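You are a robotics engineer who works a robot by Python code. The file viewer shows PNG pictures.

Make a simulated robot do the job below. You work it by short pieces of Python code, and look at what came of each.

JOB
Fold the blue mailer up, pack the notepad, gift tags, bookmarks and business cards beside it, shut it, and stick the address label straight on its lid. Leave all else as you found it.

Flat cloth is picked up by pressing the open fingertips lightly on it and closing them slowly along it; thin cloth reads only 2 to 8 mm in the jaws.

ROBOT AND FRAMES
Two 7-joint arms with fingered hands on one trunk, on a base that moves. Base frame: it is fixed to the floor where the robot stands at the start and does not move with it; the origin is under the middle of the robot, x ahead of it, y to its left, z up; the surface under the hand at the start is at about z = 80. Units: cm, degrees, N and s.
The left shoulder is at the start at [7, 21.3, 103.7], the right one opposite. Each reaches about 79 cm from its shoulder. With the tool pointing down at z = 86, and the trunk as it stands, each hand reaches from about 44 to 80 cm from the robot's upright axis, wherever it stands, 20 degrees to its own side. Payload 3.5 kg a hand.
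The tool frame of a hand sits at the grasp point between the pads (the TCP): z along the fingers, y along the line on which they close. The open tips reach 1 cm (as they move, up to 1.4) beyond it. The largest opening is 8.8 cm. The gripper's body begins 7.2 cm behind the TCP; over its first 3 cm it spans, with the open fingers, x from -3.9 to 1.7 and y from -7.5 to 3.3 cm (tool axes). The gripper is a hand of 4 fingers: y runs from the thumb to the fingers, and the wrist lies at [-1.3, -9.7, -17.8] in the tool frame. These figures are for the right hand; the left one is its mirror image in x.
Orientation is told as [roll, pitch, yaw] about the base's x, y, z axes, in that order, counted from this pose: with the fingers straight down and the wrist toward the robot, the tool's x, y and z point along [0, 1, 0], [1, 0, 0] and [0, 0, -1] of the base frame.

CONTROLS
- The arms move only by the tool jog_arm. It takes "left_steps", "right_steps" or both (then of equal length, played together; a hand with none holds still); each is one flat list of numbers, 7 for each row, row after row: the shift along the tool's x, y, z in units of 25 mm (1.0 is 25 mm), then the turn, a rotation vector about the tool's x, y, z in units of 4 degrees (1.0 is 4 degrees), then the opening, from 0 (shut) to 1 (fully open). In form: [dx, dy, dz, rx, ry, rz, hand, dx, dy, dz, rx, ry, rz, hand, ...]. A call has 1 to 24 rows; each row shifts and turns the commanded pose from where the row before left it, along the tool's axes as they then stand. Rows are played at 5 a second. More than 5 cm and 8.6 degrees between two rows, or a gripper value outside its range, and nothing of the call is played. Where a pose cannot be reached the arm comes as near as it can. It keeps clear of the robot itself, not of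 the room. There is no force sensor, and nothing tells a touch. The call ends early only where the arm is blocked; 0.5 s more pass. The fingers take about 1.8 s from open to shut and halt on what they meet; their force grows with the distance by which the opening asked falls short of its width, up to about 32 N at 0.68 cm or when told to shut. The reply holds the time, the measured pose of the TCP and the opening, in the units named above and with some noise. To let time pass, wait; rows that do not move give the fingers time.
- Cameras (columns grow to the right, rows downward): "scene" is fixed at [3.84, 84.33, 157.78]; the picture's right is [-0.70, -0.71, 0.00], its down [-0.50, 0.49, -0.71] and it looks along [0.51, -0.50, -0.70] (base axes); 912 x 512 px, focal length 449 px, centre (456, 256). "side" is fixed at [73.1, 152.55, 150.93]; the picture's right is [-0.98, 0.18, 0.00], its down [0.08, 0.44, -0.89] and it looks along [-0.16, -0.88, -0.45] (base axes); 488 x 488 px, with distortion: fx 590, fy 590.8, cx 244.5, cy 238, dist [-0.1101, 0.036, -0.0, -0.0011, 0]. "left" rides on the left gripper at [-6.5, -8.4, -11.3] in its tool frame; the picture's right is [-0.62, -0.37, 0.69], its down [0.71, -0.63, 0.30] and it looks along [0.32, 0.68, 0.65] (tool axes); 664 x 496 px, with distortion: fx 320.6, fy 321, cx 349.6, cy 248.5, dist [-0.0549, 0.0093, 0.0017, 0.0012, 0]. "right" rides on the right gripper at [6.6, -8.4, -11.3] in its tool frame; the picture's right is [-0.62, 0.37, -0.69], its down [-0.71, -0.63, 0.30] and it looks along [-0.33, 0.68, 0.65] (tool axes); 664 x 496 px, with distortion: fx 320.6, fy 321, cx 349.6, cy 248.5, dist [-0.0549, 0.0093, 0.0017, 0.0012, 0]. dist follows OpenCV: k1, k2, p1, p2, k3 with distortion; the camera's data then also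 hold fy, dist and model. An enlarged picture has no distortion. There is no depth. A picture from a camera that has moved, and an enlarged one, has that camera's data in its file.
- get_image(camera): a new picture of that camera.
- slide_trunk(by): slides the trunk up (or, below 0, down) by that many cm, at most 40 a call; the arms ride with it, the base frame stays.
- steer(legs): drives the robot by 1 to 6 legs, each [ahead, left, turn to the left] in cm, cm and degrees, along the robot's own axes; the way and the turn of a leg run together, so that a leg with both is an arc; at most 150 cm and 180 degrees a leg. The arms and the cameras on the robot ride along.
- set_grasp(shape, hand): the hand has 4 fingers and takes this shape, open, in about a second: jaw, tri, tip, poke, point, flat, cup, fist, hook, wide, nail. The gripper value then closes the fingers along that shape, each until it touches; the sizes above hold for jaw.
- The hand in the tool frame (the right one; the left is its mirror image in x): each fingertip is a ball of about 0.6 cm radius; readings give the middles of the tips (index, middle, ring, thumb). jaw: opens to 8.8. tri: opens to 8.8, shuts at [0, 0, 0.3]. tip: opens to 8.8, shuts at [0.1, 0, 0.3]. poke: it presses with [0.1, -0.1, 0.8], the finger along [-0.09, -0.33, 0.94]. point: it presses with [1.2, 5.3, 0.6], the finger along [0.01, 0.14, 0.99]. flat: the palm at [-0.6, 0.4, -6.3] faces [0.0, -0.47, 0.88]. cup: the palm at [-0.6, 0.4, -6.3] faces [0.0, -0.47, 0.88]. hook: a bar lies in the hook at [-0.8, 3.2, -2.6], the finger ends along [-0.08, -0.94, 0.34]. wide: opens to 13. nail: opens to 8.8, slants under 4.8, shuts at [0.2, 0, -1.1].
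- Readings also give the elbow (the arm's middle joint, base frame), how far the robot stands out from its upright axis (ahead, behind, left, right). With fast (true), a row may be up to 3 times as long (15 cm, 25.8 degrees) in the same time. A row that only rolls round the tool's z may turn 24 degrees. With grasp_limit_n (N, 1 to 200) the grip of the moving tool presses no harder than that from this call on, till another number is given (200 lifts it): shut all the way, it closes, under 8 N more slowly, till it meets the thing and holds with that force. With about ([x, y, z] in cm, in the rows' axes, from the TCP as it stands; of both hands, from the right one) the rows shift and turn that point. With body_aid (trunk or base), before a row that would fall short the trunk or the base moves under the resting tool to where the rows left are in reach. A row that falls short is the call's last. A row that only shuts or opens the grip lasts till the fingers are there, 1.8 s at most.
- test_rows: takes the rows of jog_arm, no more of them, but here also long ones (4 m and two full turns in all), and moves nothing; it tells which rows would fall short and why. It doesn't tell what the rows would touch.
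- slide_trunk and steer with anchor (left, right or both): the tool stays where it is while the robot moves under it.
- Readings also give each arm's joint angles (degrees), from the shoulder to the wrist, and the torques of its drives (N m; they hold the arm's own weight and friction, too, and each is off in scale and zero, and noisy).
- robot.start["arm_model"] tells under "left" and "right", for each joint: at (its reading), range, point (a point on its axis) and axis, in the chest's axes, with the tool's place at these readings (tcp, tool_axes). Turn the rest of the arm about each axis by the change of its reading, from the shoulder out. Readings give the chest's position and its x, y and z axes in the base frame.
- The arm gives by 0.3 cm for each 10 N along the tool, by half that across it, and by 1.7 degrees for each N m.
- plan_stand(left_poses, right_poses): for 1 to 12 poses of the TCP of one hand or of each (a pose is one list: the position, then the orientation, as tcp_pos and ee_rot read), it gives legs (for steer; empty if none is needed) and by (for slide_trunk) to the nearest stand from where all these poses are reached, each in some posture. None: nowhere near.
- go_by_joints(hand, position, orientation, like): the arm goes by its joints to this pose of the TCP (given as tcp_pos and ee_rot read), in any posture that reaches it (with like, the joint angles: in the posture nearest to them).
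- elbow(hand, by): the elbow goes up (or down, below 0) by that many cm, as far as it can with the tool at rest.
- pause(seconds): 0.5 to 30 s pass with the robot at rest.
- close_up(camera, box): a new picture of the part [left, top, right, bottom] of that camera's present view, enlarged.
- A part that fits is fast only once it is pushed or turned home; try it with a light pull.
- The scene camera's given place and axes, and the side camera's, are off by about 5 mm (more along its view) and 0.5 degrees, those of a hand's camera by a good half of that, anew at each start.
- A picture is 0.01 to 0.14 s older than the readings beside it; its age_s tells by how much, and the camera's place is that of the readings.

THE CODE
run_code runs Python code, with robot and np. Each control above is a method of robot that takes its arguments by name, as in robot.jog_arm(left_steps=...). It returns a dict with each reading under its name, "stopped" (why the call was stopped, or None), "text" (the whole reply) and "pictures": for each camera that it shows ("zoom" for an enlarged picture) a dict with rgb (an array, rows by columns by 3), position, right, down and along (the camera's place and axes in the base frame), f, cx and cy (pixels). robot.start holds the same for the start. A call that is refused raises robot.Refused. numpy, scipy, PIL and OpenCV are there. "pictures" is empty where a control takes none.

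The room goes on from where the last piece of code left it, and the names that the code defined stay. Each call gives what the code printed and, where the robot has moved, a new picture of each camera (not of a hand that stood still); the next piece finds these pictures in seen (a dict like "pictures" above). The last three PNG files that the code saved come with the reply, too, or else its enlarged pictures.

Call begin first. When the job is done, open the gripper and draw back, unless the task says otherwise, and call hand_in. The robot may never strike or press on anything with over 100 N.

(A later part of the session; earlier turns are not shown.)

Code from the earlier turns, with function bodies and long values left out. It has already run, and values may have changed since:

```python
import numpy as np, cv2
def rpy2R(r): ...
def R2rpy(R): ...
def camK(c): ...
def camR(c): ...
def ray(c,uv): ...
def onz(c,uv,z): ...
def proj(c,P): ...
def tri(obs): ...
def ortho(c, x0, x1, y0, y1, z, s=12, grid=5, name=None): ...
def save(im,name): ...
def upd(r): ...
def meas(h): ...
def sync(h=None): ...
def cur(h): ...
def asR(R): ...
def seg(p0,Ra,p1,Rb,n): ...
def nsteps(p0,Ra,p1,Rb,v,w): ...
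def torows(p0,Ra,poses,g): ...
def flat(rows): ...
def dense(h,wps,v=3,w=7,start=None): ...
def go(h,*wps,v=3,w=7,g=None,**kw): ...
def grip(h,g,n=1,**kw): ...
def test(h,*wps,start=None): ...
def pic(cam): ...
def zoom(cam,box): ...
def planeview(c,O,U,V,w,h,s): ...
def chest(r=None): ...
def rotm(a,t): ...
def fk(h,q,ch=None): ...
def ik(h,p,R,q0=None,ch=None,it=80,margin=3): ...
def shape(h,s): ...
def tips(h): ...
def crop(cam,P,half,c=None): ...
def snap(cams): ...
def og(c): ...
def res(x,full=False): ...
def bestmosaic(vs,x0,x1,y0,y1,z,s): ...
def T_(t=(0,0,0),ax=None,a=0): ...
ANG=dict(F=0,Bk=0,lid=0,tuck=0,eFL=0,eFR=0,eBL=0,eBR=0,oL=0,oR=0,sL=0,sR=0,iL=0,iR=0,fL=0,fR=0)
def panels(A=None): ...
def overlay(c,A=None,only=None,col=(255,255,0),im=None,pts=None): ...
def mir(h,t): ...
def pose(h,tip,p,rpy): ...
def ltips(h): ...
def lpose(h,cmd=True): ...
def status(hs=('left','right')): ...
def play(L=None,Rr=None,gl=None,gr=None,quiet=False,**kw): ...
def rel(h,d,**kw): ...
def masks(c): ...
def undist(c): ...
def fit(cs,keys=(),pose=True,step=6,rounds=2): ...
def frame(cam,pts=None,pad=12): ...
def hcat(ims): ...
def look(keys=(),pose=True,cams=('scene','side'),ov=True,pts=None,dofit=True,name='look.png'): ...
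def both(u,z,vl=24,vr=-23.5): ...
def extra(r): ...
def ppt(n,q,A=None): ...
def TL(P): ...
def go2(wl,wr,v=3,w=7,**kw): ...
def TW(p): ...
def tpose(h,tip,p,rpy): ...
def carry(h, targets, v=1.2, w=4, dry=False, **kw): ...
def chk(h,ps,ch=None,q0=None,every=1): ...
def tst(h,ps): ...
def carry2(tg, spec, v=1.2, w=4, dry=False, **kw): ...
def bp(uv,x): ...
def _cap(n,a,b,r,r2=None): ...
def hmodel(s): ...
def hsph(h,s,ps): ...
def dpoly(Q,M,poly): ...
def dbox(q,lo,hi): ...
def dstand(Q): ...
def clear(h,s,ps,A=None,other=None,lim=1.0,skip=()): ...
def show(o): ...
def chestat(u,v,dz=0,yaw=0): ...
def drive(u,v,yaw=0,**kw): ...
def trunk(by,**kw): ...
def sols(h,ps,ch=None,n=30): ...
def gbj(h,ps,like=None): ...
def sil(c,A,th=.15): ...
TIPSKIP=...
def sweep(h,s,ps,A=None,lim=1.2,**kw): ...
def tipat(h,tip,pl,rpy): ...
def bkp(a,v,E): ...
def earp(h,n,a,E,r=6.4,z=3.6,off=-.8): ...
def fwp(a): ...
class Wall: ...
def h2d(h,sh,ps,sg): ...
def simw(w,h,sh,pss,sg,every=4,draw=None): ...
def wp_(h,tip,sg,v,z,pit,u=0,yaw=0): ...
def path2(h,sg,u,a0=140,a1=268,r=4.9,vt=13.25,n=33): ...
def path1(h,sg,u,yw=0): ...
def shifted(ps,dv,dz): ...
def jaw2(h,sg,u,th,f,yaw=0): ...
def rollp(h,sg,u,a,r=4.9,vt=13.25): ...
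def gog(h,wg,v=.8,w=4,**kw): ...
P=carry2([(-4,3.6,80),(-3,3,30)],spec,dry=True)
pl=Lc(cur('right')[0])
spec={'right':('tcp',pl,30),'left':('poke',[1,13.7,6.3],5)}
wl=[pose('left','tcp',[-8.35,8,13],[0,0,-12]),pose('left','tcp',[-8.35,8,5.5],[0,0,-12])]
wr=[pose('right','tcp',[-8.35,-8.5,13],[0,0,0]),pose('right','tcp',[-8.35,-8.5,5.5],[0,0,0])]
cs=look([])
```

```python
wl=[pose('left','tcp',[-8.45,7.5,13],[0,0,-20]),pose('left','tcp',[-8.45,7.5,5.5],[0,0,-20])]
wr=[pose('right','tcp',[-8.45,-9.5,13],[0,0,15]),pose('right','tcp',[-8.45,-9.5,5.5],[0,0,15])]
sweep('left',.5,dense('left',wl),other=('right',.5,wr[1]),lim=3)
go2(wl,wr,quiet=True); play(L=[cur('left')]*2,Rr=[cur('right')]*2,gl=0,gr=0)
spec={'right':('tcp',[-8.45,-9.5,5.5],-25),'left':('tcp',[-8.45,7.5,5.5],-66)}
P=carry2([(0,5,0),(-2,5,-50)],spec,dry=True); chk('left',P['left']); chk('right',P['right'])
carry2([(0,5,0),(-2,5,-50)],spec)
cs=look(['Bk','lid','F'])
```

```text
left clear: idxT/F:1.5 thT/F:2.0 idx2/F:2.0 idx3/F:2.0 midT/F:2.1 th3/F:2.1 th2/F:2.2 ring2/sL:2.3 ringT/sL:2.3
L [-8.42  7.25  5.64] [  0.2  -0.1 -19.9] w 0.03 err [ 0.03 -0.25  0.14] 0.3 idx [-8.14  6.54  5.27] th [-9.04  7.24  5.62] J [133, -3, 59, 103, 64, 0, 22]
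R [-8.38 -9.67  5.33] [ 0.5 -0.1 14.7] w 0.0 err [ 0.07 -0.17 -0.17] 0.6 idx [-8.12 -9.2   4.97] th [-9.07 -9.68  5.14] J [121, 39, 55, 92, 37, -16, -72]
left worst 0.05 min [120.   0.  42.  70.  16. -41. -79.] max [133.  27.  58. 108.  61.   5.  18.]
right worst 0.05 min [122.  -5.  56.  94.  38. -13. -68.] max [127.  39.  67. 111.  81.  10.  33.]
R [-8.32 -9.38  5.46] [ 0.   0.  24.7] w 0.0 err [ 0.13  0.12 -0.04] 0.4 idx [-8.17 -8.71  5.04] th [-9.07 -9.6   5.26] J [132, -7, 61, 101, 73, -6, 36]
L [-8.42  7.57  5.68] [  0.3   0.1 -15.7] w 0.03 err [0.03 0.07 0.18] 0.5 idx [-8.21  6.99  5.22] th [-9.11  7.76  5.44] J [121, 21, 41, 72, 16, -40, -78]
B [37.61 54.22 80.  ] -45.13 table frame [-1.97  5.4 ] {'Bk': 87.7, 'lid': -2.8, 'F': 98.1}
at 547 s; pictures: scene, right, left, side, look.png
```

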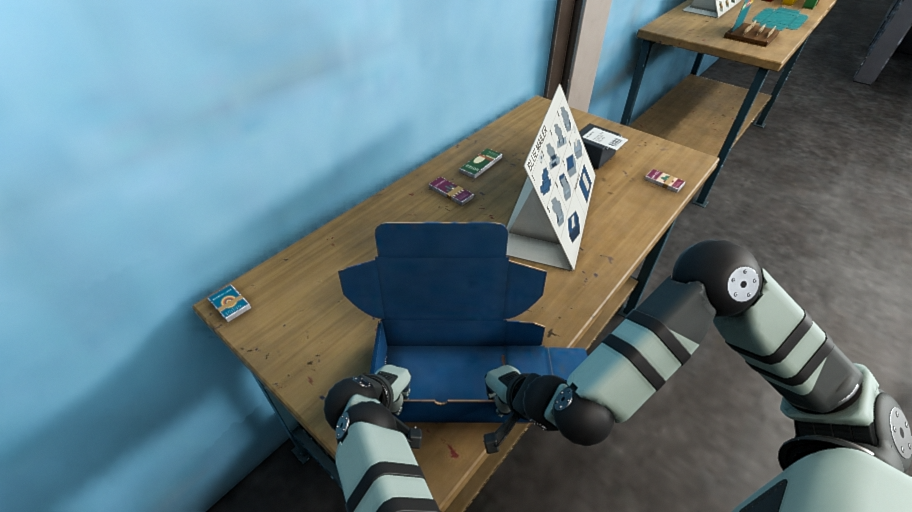

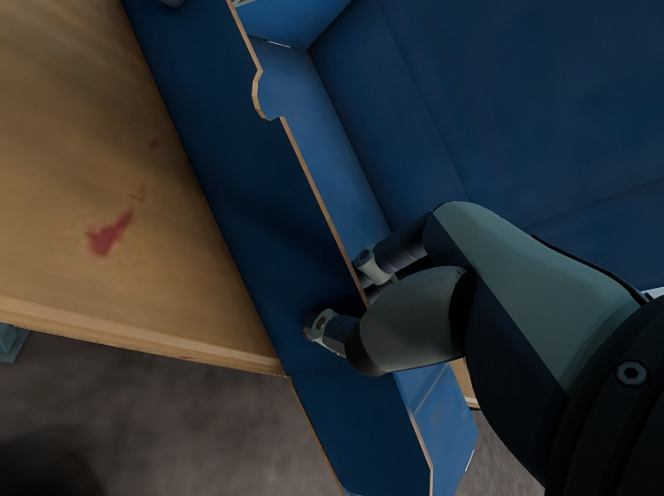

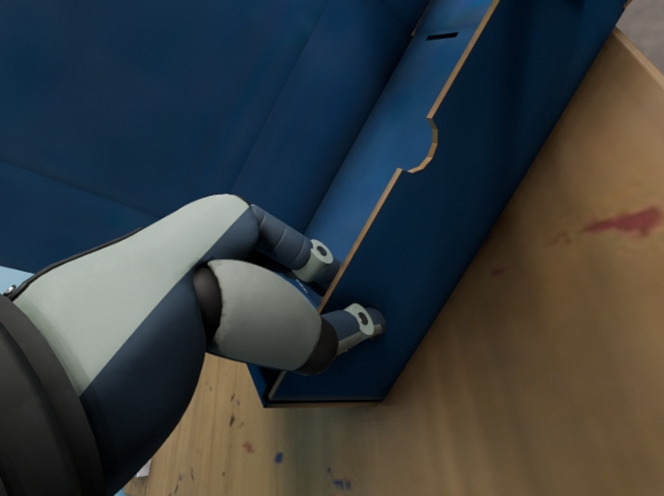

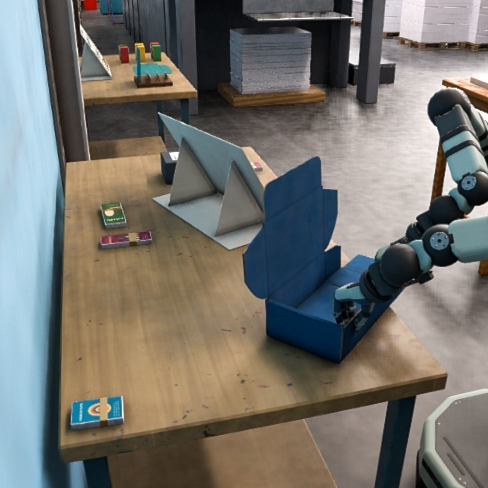

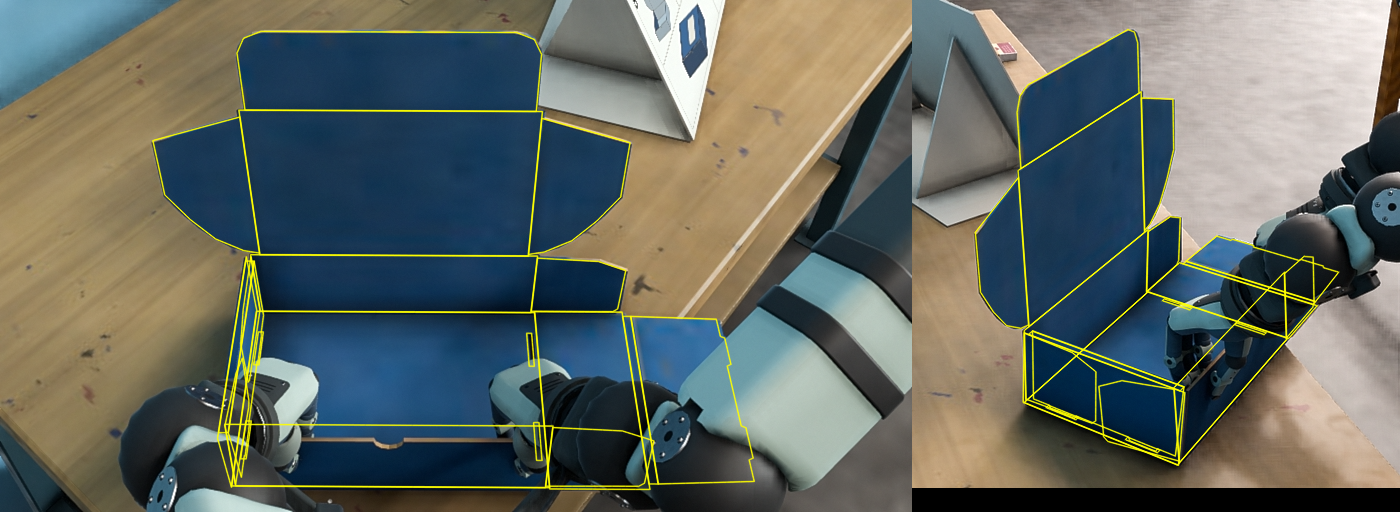

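```python
ANG.update(F=89)
play(L=[cur('left')]*2,Rr=[cur('right')]*2,gl=.5,gr=.5,quiet=True)
go2([(cur('left')[0]+[0,0,7],cur('left')[1])],[(cur('right')[0]+[0,0,8],cur('right')[1])],quiet=True)
go('right',pose('right','tcp',[-6,-22,16],[0,0,55]),quiet=True)
grip('left',1,quiet=True)
EHL=[0,-1,10]
wl=[pose('left','tcp',[-.5,6.5,11.5],EHL),pose('left','tcp',[-.5,6.5,1.7],EHL)]
sweep('left',1.0,dense('left',wl),skip=TIPSKIP)
go('left',*wl,quiet=True); rel('left',[0,0,-1.45],v=.3)
shape('right','point')
cs=look([])
def earq(h,n,a,E,r=6.4,z=3.6,off=-.8,tip='point'):
    s=1 if n[2]=='L' else -1; x=z if n[1]=='B' else -z
    return pose(h,tip,ppt(n,[x,s*r,off],{n:a}),E)
As=[-14]+list(range(0,121,8))
wB=[earq('right','eBR',a,[0,-33,np.interp(a,[0,60,120],[125,110,86])]) for a in As]
preB=[pose('right','point',[6,-24,12],[0,-20,100]),pose('right','point',[11,-22,5],[0,-33,122])]
sweep('right','point',dense('right',preB+wB[:1]),other=('left',1.0,cur('left')))
sweep('right','point',wB,[{'eBR':max(a,0)} for a in As],skip=['idxT','idx3'],other=('left',1.0,cur('left'))); chk('right',dense('right',preB)+wB); tst('right',preB+wB)
```

```text
left clear: palm/sL:1.0 palm/iL:1.0 ring1/sL:1.1 ring2/sL:1.1 ring1/iL:1.1 ring2/iL:1.1
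L [-0.21  6.43  0.96] [ 0.5 -1.8 10. ] w 8.66 err [ 0.29 -0.07  0.71] 0.9 idx [4.68 6.78 0.92] th [-5.2   5.56  0.61] J [112, 10, 46, 65, 22, -18, -56]
B [37.61 54.37 80.  ] -45.33 table frame [-1.95  5.55] {}
right clear: 
right clear: idx2/eBR:0.7
right worst 0.04 min [ 103.   38.   39.   79.  -12.  -56. -103.] max [155.  87.  61. 138.  59.  25.  -4.]
right every row is in reach
at 566 s; pictures: scene, right, left, side, look.png
```

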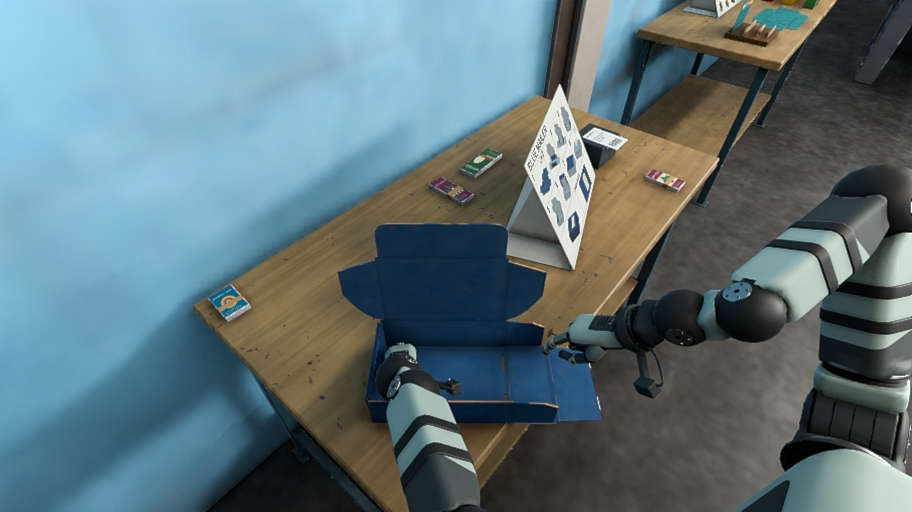

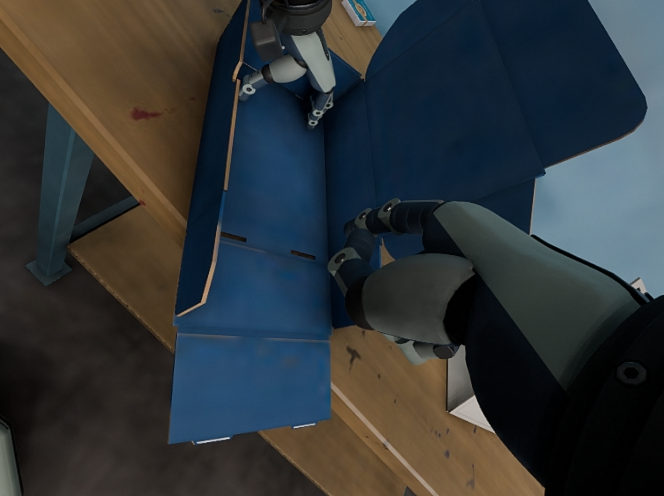

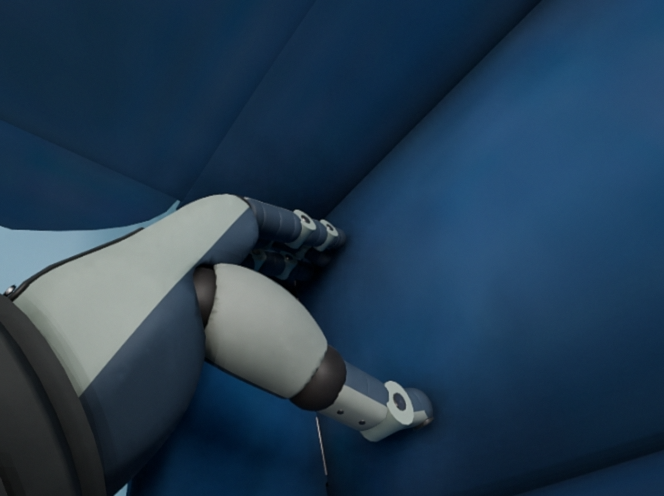

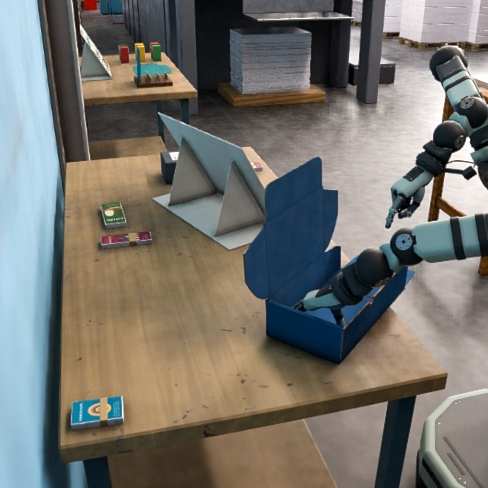

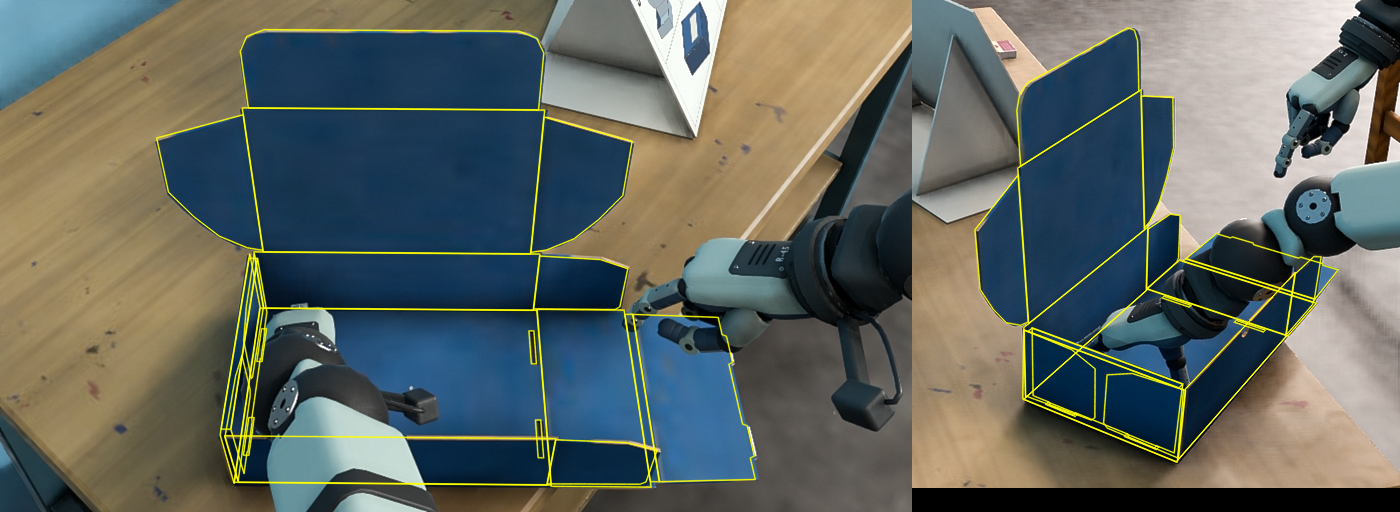

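```python
rel('left',[0,0,2.2],quiet=True); EHL=[0,-1,-25]
go('left',pose('left','tcp',[0,0,2.4],EHL),pose('left','tcp',[0,0,1.7],EHL),quiet=True,v=2); rel('left',[0,0,-1.45],v=.3)
sweep('right','point',wB,[{'eBR':max(a,0)} for a in As],skip=['idxT','idx3'],other=('left',1.0,cur('left')))
go('right',*preB,wB[0],quiet=True); go('right',*wB[1:],v=.9); c1=frame('scene')
go('right',*wB[-2:7:-1],v=1.3); go('right',pose('right','point',[0,-19,12],[0,-15,80]))
ANG['eBR']=80; cs=look(['Bk','lid']); save(overlay(c1,{'eBR':120},only=['eBR']),'a.png')
for pit,y0,y1,y2 in [(-20,35,55,80),(-12,45,60,80)]:
    wF=[earq('right','eFR',a,[0,pit,np.interp(a,[0,60,120],[y0,y1,y2])],z=4,r=6.5) for a in As]
    preF=[pose('right','point',[-11.5,-19,11],[0,pit,y0+5])]
    sweep('right','point',wF,[{'eFR':max(a,0)} for a in As],skip=['idxT','idx3'],other=('left',1.0,cur('left'))); chk('right',dense('right',preF)+wF); tst('right',preF+wF)
```

```text
L [ 0.23 -0.03  1.03] [  0.6  -1.5 -24.9] w 8.47 err [ 0.23 -0.03  0.78] 0.8 idx [ 4.44 -2.54  0.96] th [-4.44  2.13  0.81] J [111, 7, 42, 61, 8, -40, -76]
right clear: idx2/eBR:0.7
R [  3.25 -14.1    1.4 ] [  0.6 -33.   85.8] w 8.03 err [ 0.11 -0.05 -0.03] 0.5 idx [ 2.51 -9.64  4.27] th [  1.86 -13.02   4.75] J [108, 59, 47, 124, -10, 25, -88]
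R [  6.14 -19.94   1.29] [  0.3 -33.2 110.8] w 8.03 err [ 0.13  0.12 -0.1 ] 0.3 idx [  3.59 -16.21   4.17] th [  4.41 -19.55   4.64] J [114, 69, 42, 111, -6, -21, -99]
R [  0.42 -24.11  10.8 ] [  0.3 -14.8  79.8] w 8.03 err [ 0.2  -0.08 -0.14] 0.4 idx [  0.27 -18.93  12.15] th [ -0.69 -21.9   13.67] J [145, 65, 53, 142, 46, 12, -44]
B [37.61 54.33 80.  ] -45.33 table frame [-1.96  5.51] {'Bk': 88.3, 'lid': -3.2}
right clear: ring1/eBR:0.1 ring2/eBR:0.1 idx2/eFR:0.8 mid1/eBR:0.8 mid2/eBR:0.8
right worst 4.31 min [ 91. -20.  56. 130.  43.  -6. -59.] max [153.  57. 114. 141.  81.  51.  79.]
right right hand would fall short: row 1, 2, 3, 4, 5, 6, 7, 8, 9, 10, 11, 12 (row 1: joint 4 at its end (1 is at the shoulder); short by 13.9 cm and 37.0 degrees; another posture of the arm reaches the last pose; with body_aid the robot looks for a place from which the rows are in reach)
right clear: ring1/eBR:0.0 ring2/eBR:0.0 idx2/eFR:0.6 mid1/eBR:0.8 mid2/eBR:0.8
right worst 3.71 min [100. -12.  67. 126.  53.  -3. -48.] max [144.  56. 113. 141.  81.  37.  65.]
right right hand would fall short: row 1, 2, 3, 4, 5, 6, 7, 8, 9, 10 (row 1: joint 4 at its end (1 is at the shoulder); short by 12.9 cm and 28.0 degrees; another posture of the arm reaches the last pose; with body_aid the robot looks for a place from which the rows are in reach)
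at 590 s; pictures: scene, right, left, side, look.png, a.png
```

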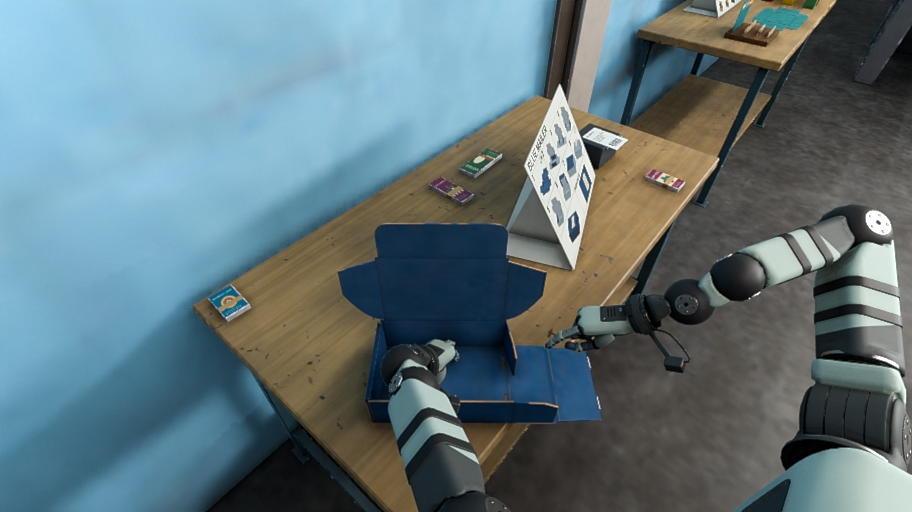

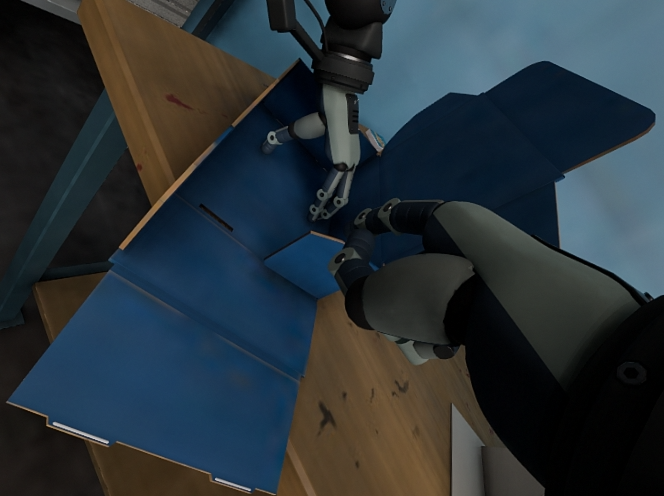

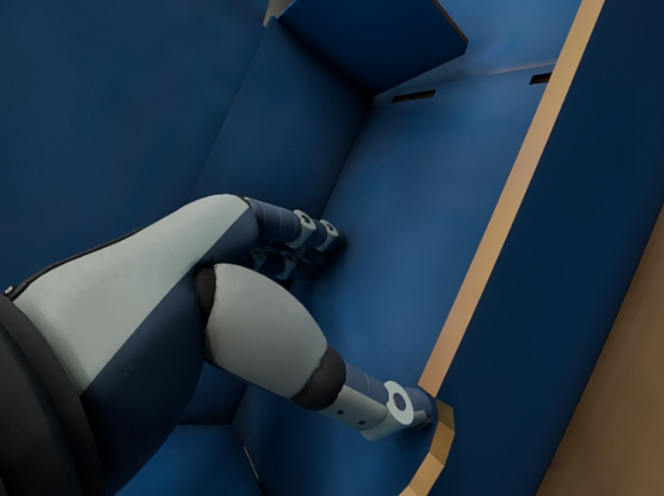

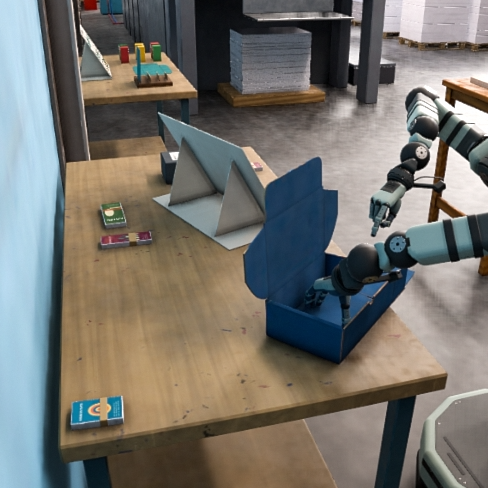

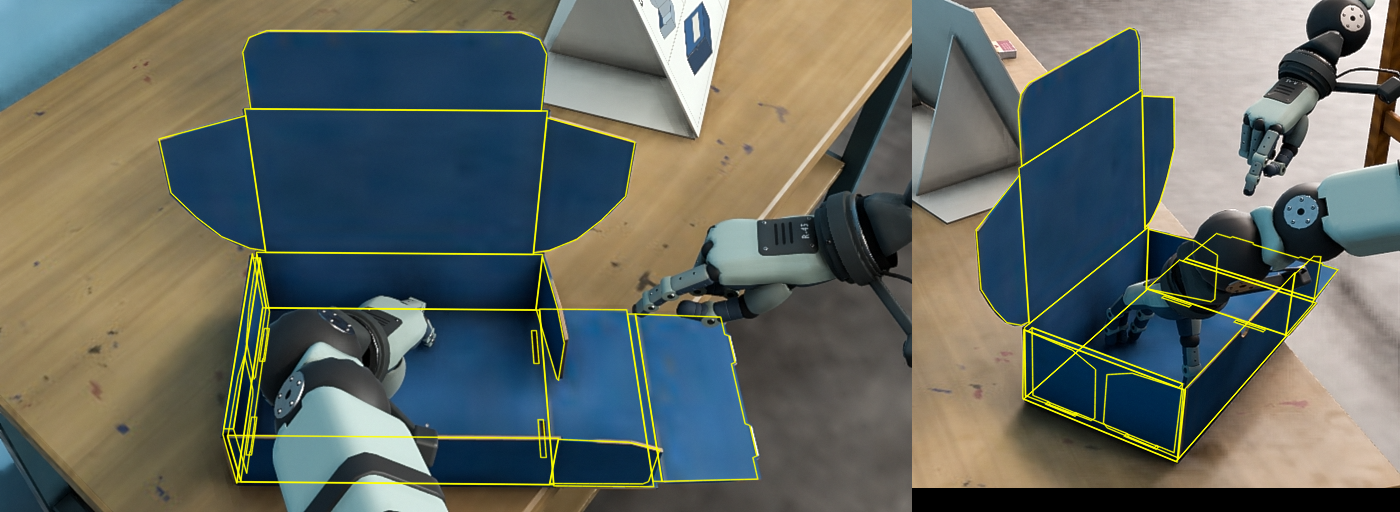

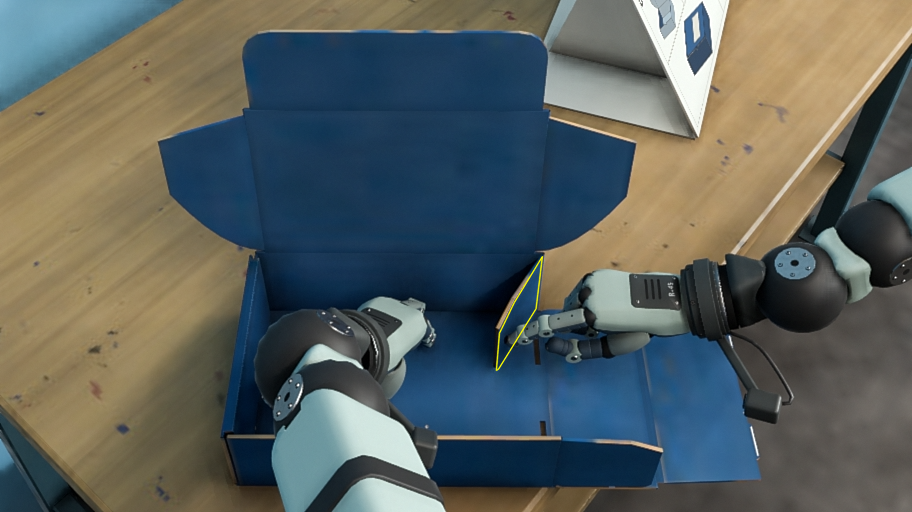

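```python
go('right',pose('right','point',[0,-17,14],[0,0,75]),quiet=True); shape('right','poke')
As=[-18]+list(range(0,113,8))+[115]
wF=[earq('right','eFR',a,[0,0,np.interp(a,[0,115],[72,78])],z=5.7,r=5.6,off=-.85,tip='poke') for a in As]
preF=[pose('right','poke',[-10.8,-17.4,11],[0,0,72])]
sweep('right','poke',dense('right',preF+wF[:1]),other=('left',1.0,cur('left')))
sweep('right','poke',wF,[{'eFR':max(a,0)} for a in As],other=('left',1.0,cur('left'))); chk('right',dense('right',preF)+wF); tst('right',preF+wF)
```

```text
right clear: mid1/eFR:0.6 mid2/eFR:0.6 mid3/eFR:1.1 ring1/eFR:1.1 ring2/eFR:1.1
right clear: idx2/eFR:-0.6 idx3/eFR:-0.6 idxT/eFR:0.1 mid1/eFR:0.6 mid2/eFR:0.6 mid3/eFR:0.6 ring1/eFR:1.1 ring2/eFR:1.1 idx1/eFR:1.1
right worst 0.02 min [129.  19.  55. 110.  42.  -5. -31.] max [148.  40.  65. 132.  53.  11.  -1.]
right every row is in reach
at 595 s; pictures: scene, right, side
```

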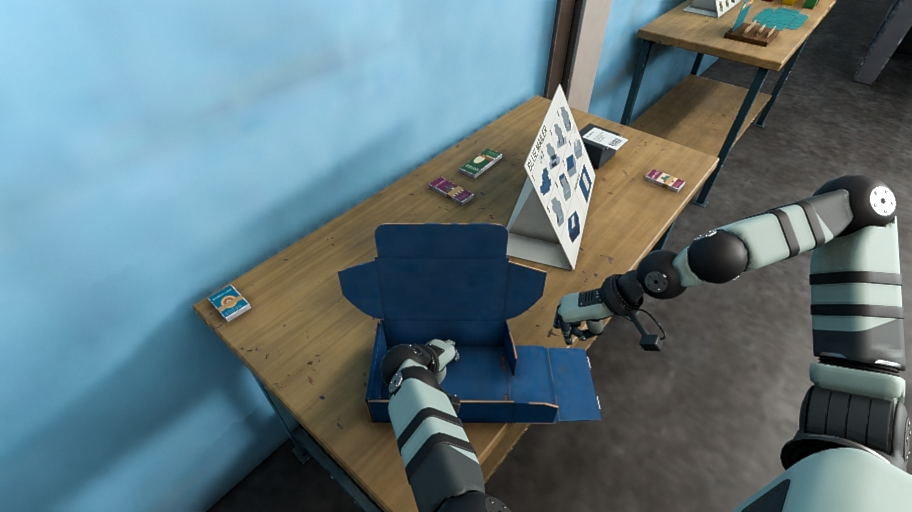

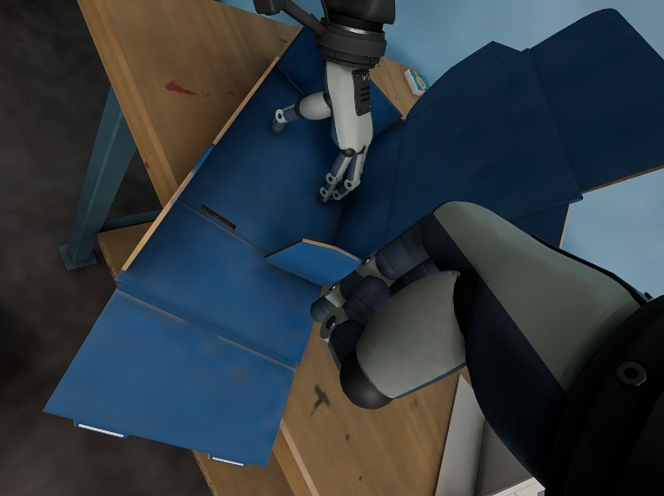

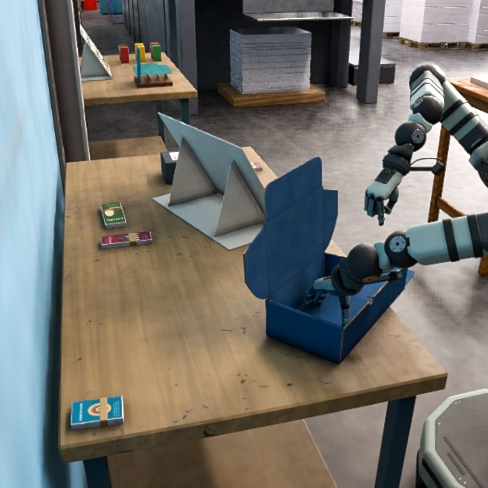

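```python
go('right',*preF,wF[0],quiet=True); go('right',*wF[1:],v=.8); c1=frame('scene')
go('right',*wF[-2:7:-1],v=1.3); rel('right',[0,-2,8],quiet=True)
go('right',pose('right','tcp',[0,-24,14],[0,-5,90]))
ANG['eFR']=80; cs=look(['Bk','lid']); save(overlay(c1,{'eFR':120},only=['eFR']),'a.png')
```

```text
R [ -2.41 -10.5    6.12] [ 0.3  0.3 78. ] w 0.0 err [ 0.17 -0.02 -0.04] 0.4 idx [ -2.54 -10.46   5.9 ] th [ -2.89 -10.59   9.55] J [130, 24, 55, 110, 41, 3, -31]
R [ -3.6  -15.79   6.01] [ 0.5 -0.1 74.5] w 0.0 err [ 0.24  0.14 -0.13] 0.6 idx [ -3.73 -15.74   5.79] th [ -4.09 -15.88   9.44] J [134, 30, 56, 124, 46, 8, -23]
R [  0.23 -23.89  13.9 ] [ 0.5 -4.9 89.7] w 0.0 err [ 0.23  0.11 -0.1 ] 0.6 idx [  0.03 -23.86  13.62] th [ -0.22 -24.39  17.3 ] J [150, 58, 55, 130, 47, -10, -50]
B [37.61 54.33 80.  ] -45.37 table frame [-1.96  5.51] {'Bk': 88.1, 'lid': -2.7}
at 608 s; pictures: scene, right, side, look.png, a.png
```

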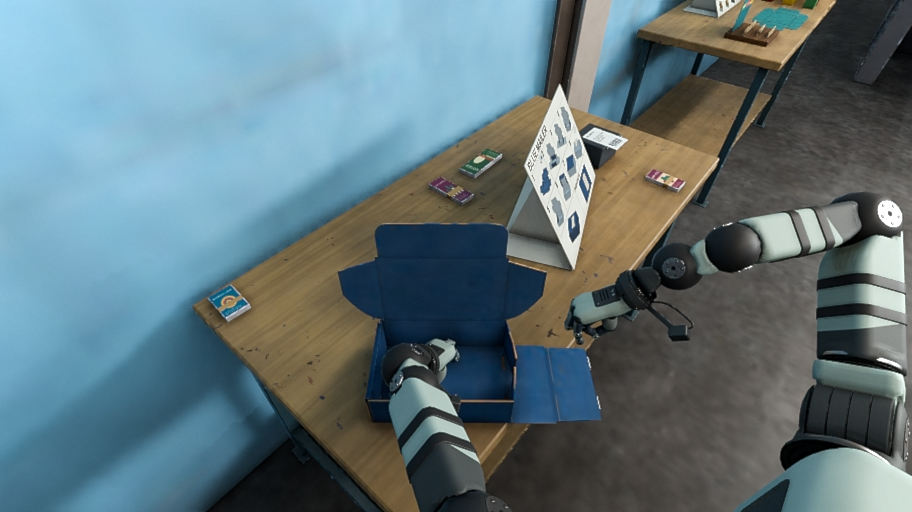

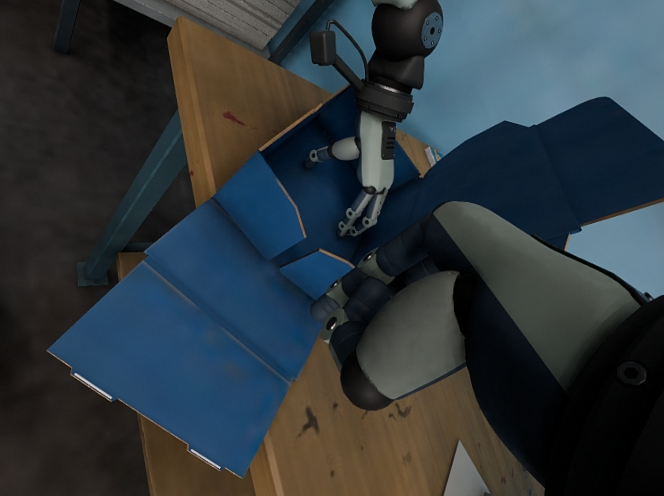

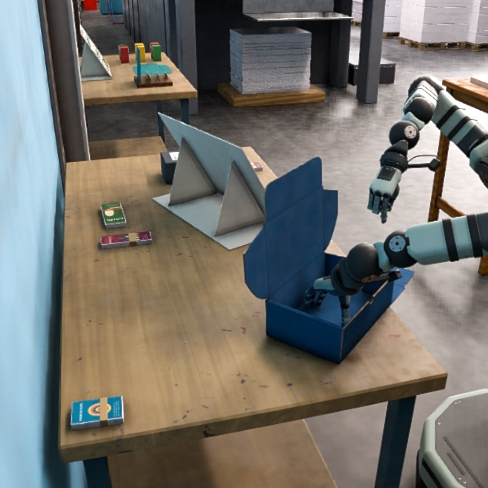

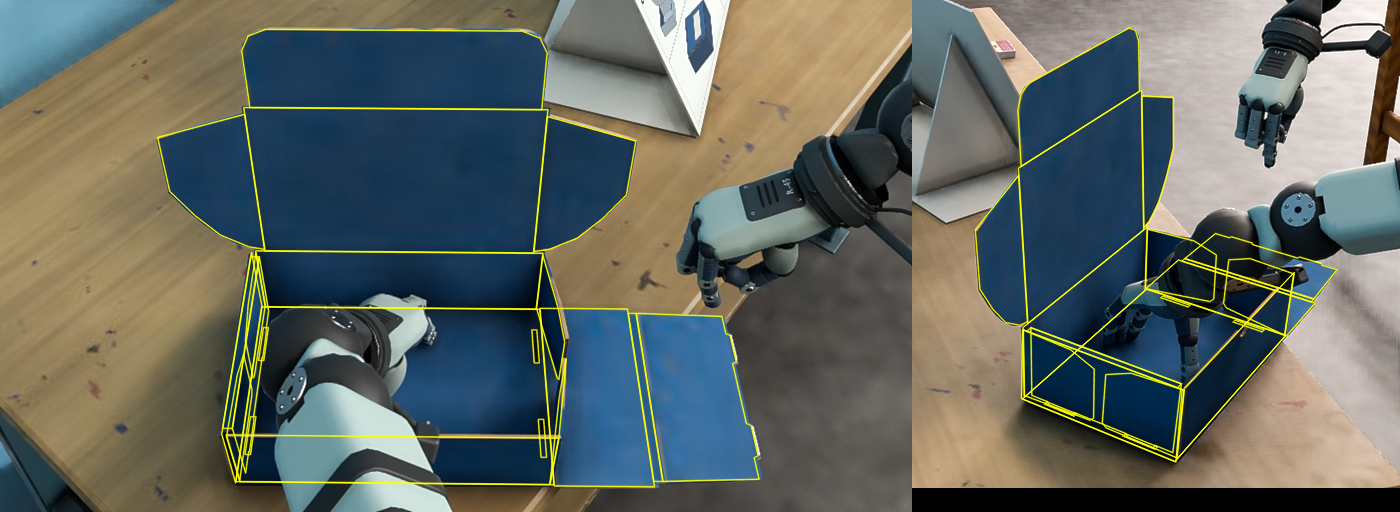

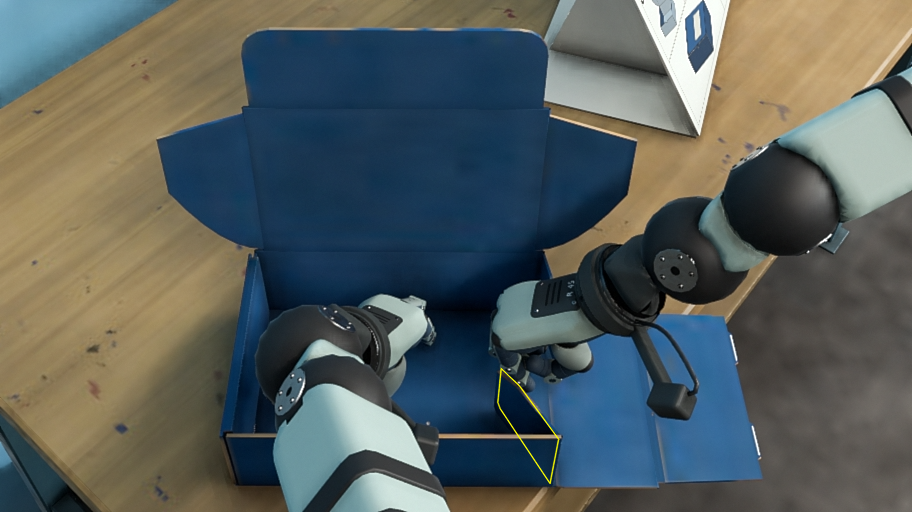

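```python
rel('left',[0,0,2.2],quiet=True); EHL=[0,-1,3]
go('left',pose('left','tcp',[-.5,6,2.4],EHL),pose('left','tcp',[-.5,6,1.7],EHL),quiet=True,v=2); rel('left',[0,0,-1.5],v=.3)
shape('right','nail'); grip('right',.54,n=3,quiet=True)
p1=path1('right',-1,0,15); p1[0]=wp_('right','nthumb',-1,28.05,-.6,-24,yaw=15)
wp=[wp_('right','nthumb',-1,30.4,7,-12,yaw=10),wp_('right','nthumb',-1,30.6,1,-22,yaw=15),wp_('right','nthumb',-1,30.4,-1.5,-26,yaw=15),wp_('right','nthumb',-1,28.1,-1.5,-26,yaw=15)]
ps=dense('right',wp,v=1.5); sweep('right','nail',ps); chk('right',ps+p1); tst('right',wp+p1)
sweep('right','nail',p1,{'oR':-80},other=('left',1.0,cur('left')),lim=2)
```

```text
L [-0.23  5.88  1.06] [ 0.1 -1.7  3. ] w 8.69 err [ 0.27 -0.12  0.86] 0.7 idx [4.67 5.63 1.01] th [-5.32  5.56  0.77] J [111, 11, 46, 63, 20, -24, -62]
right clear: idxT/iR:0.2 mid2/iR:0.4 mid3/iR:0.4 th2/iR:0.5 th1/iR:0.6 th3/iR:0.8 thT/iR:0.9 ring2/iR:0.9 ring3/iR:0.9
right worst 0.01 min [ 121.   14.   34.   85.    4.  -17. -107.] max [149.  87.  54. 139.  46.   1. -49.]
right every row is in reach
right clear: idx1/other:1.5 idx2/other:1.5
at 617 s; pictures: scene, right, left, side
```

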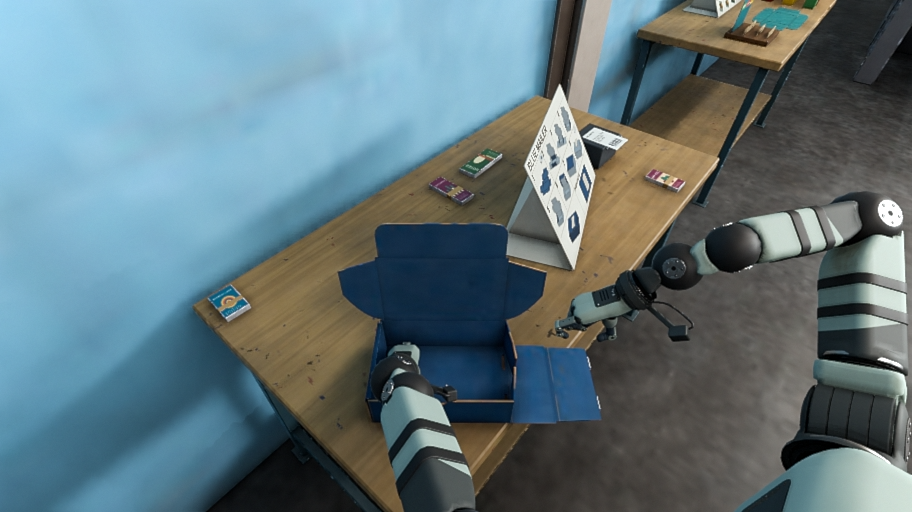

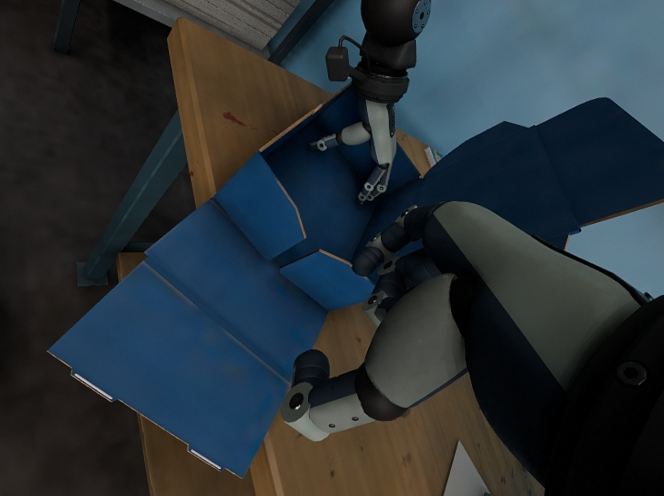

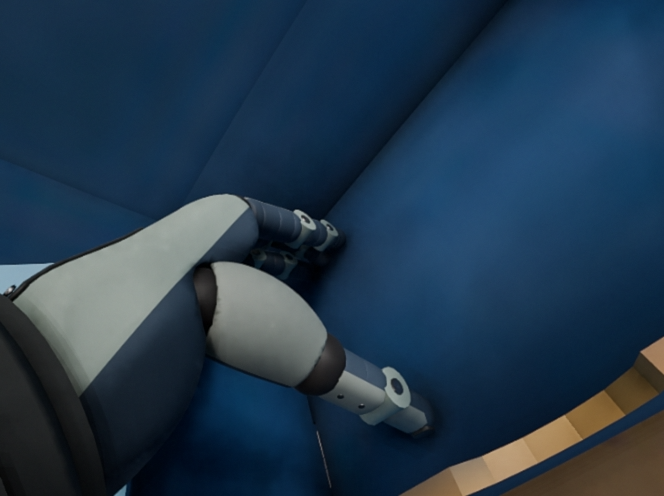

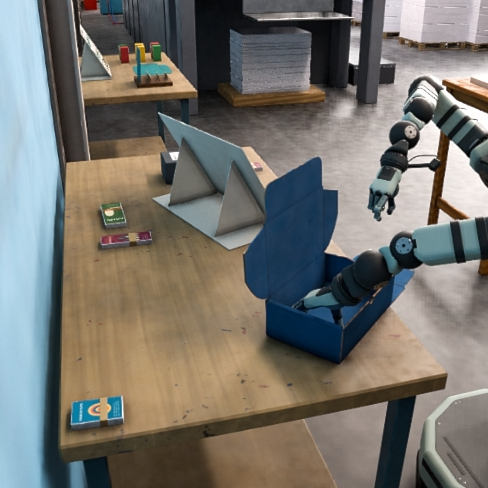

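```python
play(Rr=ps); go('right',*p1[:5],v=.8); c1=frame('scene')
go('right',*p1[5:9],v=.8); c2=frame('scene')
save(hcat([c1['rgb'],c2['rgb']]),'a.png')
```

```text
R [ -0.88 -24.88  -1.14] [  0.3 -26.  104.7] w 4.83 err [-0.    0.17 -0.02] 0.3 idx [ -1.38 -22.66   1.07] th [ -0.14 -28.12  -1.46] J [122, 78, 33, 133, 4, 0, -103]
R [ -0.43 -20.47   9.57] [  0.5 -18.1 101.4] w 4.77 err [ 0.26 -0.01 -0.17] 0.5 idx [ -0.85 -17.95  11.45] th [  0.22 -23.57   9.67] J [139, 64, 46, 130, 24, -2, -71]
R [ 0.19 -7.78 14.29] [  0.6 -13.9  89.8] w 4.8 err [ 0.25  0.02 -0.02] 0.6 idx [ 0.3  -5.1  15.97] th [  0.21 -11.11  14.62] J [134, 34, 55, 106, 28, -2, -49]
at 629 s; pictures: scene, right, left, side, a.png
```

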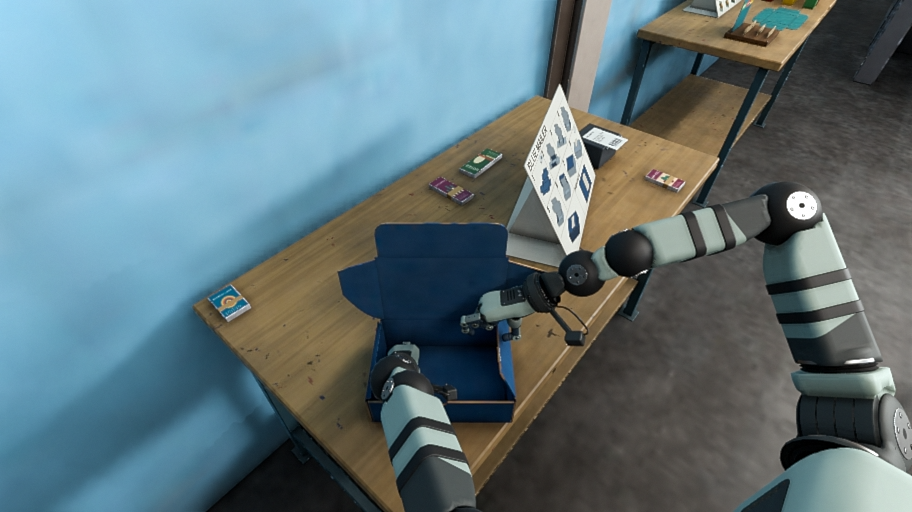

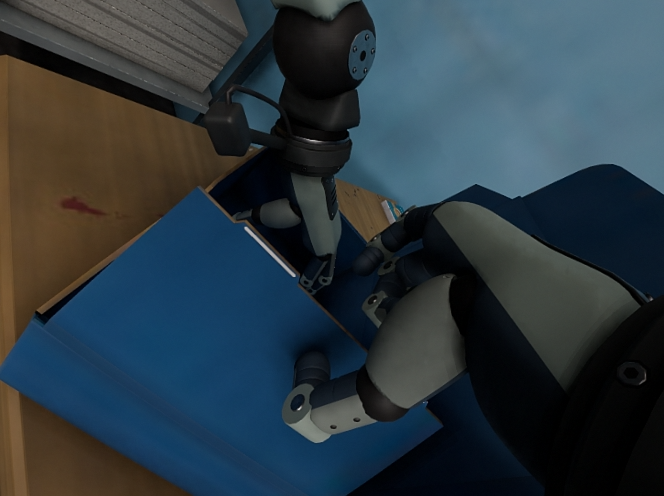

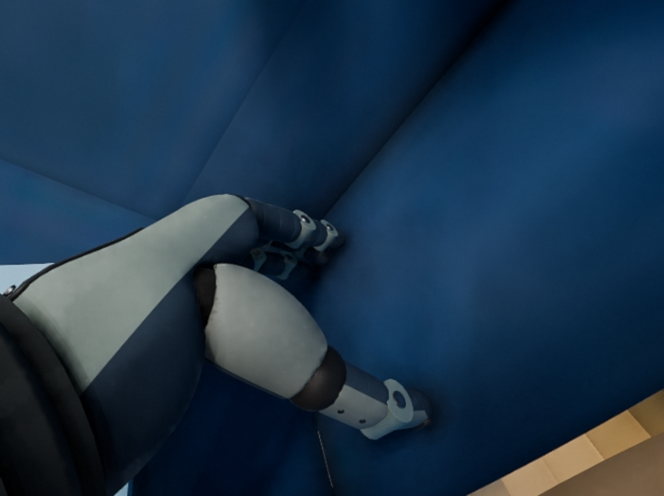

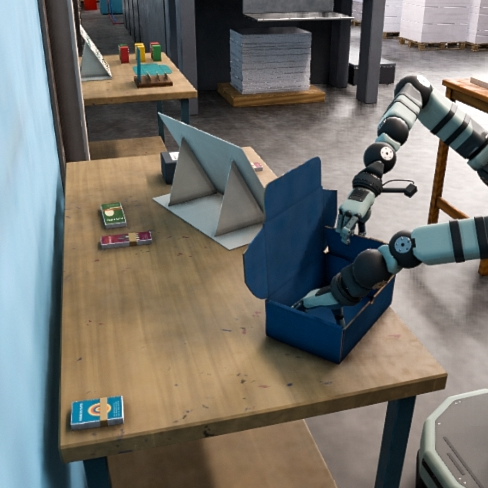

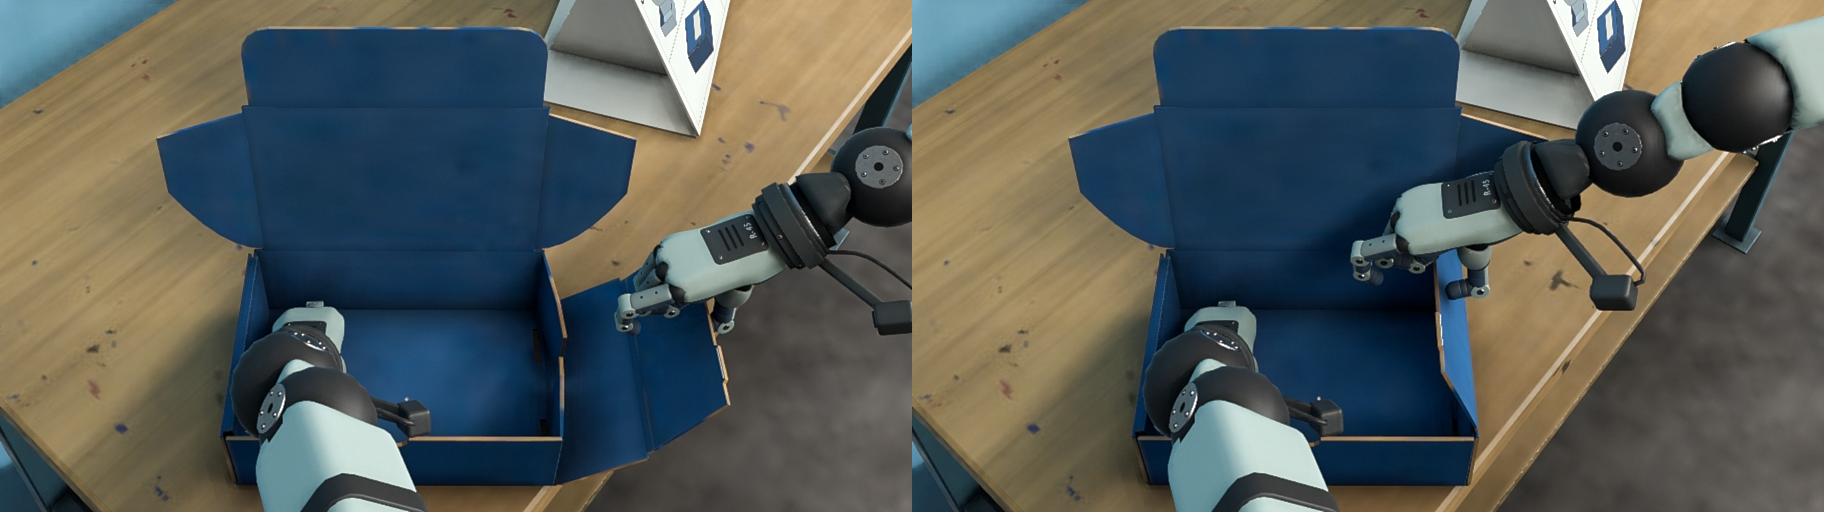

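```python
go('right',*p1[9:13],v=.65); c1=frame('scene')
go('right',p1[11],p1[10],p1[9],wp_('right','nthumb',-1,12,15.5,-14),wp_('right','nthumb',-1,17,17,-16),v=1.2)
rel('right',[0,-2,4],quiet=True)
ANG.update(oR=66,sR=35,iR=35,eFR=85,eBR=85); cs=look([]); save(c1['rgb'],'a.png')
```

```text
R [ 0.09 -4.34  5.92] [ 0.6  4.9 90. ] w 4.8 err [0.15 0.13 0.03] 0.6 idx [ 0.19 -1.26  6.65] th [ 0.12 -7.38  7.3 ] J [125, 14, 50, 85, 33, -17, -48]
R [  0.16 -13.75  16.69] [  0.6 -16.1  89.8] w 4.86 err [ 0.22  0.05 -0.14] 0.6 idx [  0.26 -11.14  18.48] th [  0.19 -16.9   16.98] J [143, 45, 54, 118, 31, -2, -49]
B [37.76 54.19 80.  ] -45.17 table frame [-1.82  5.36] {}
at 641 s; pictures: scene, right, side, look.png, a.png
```

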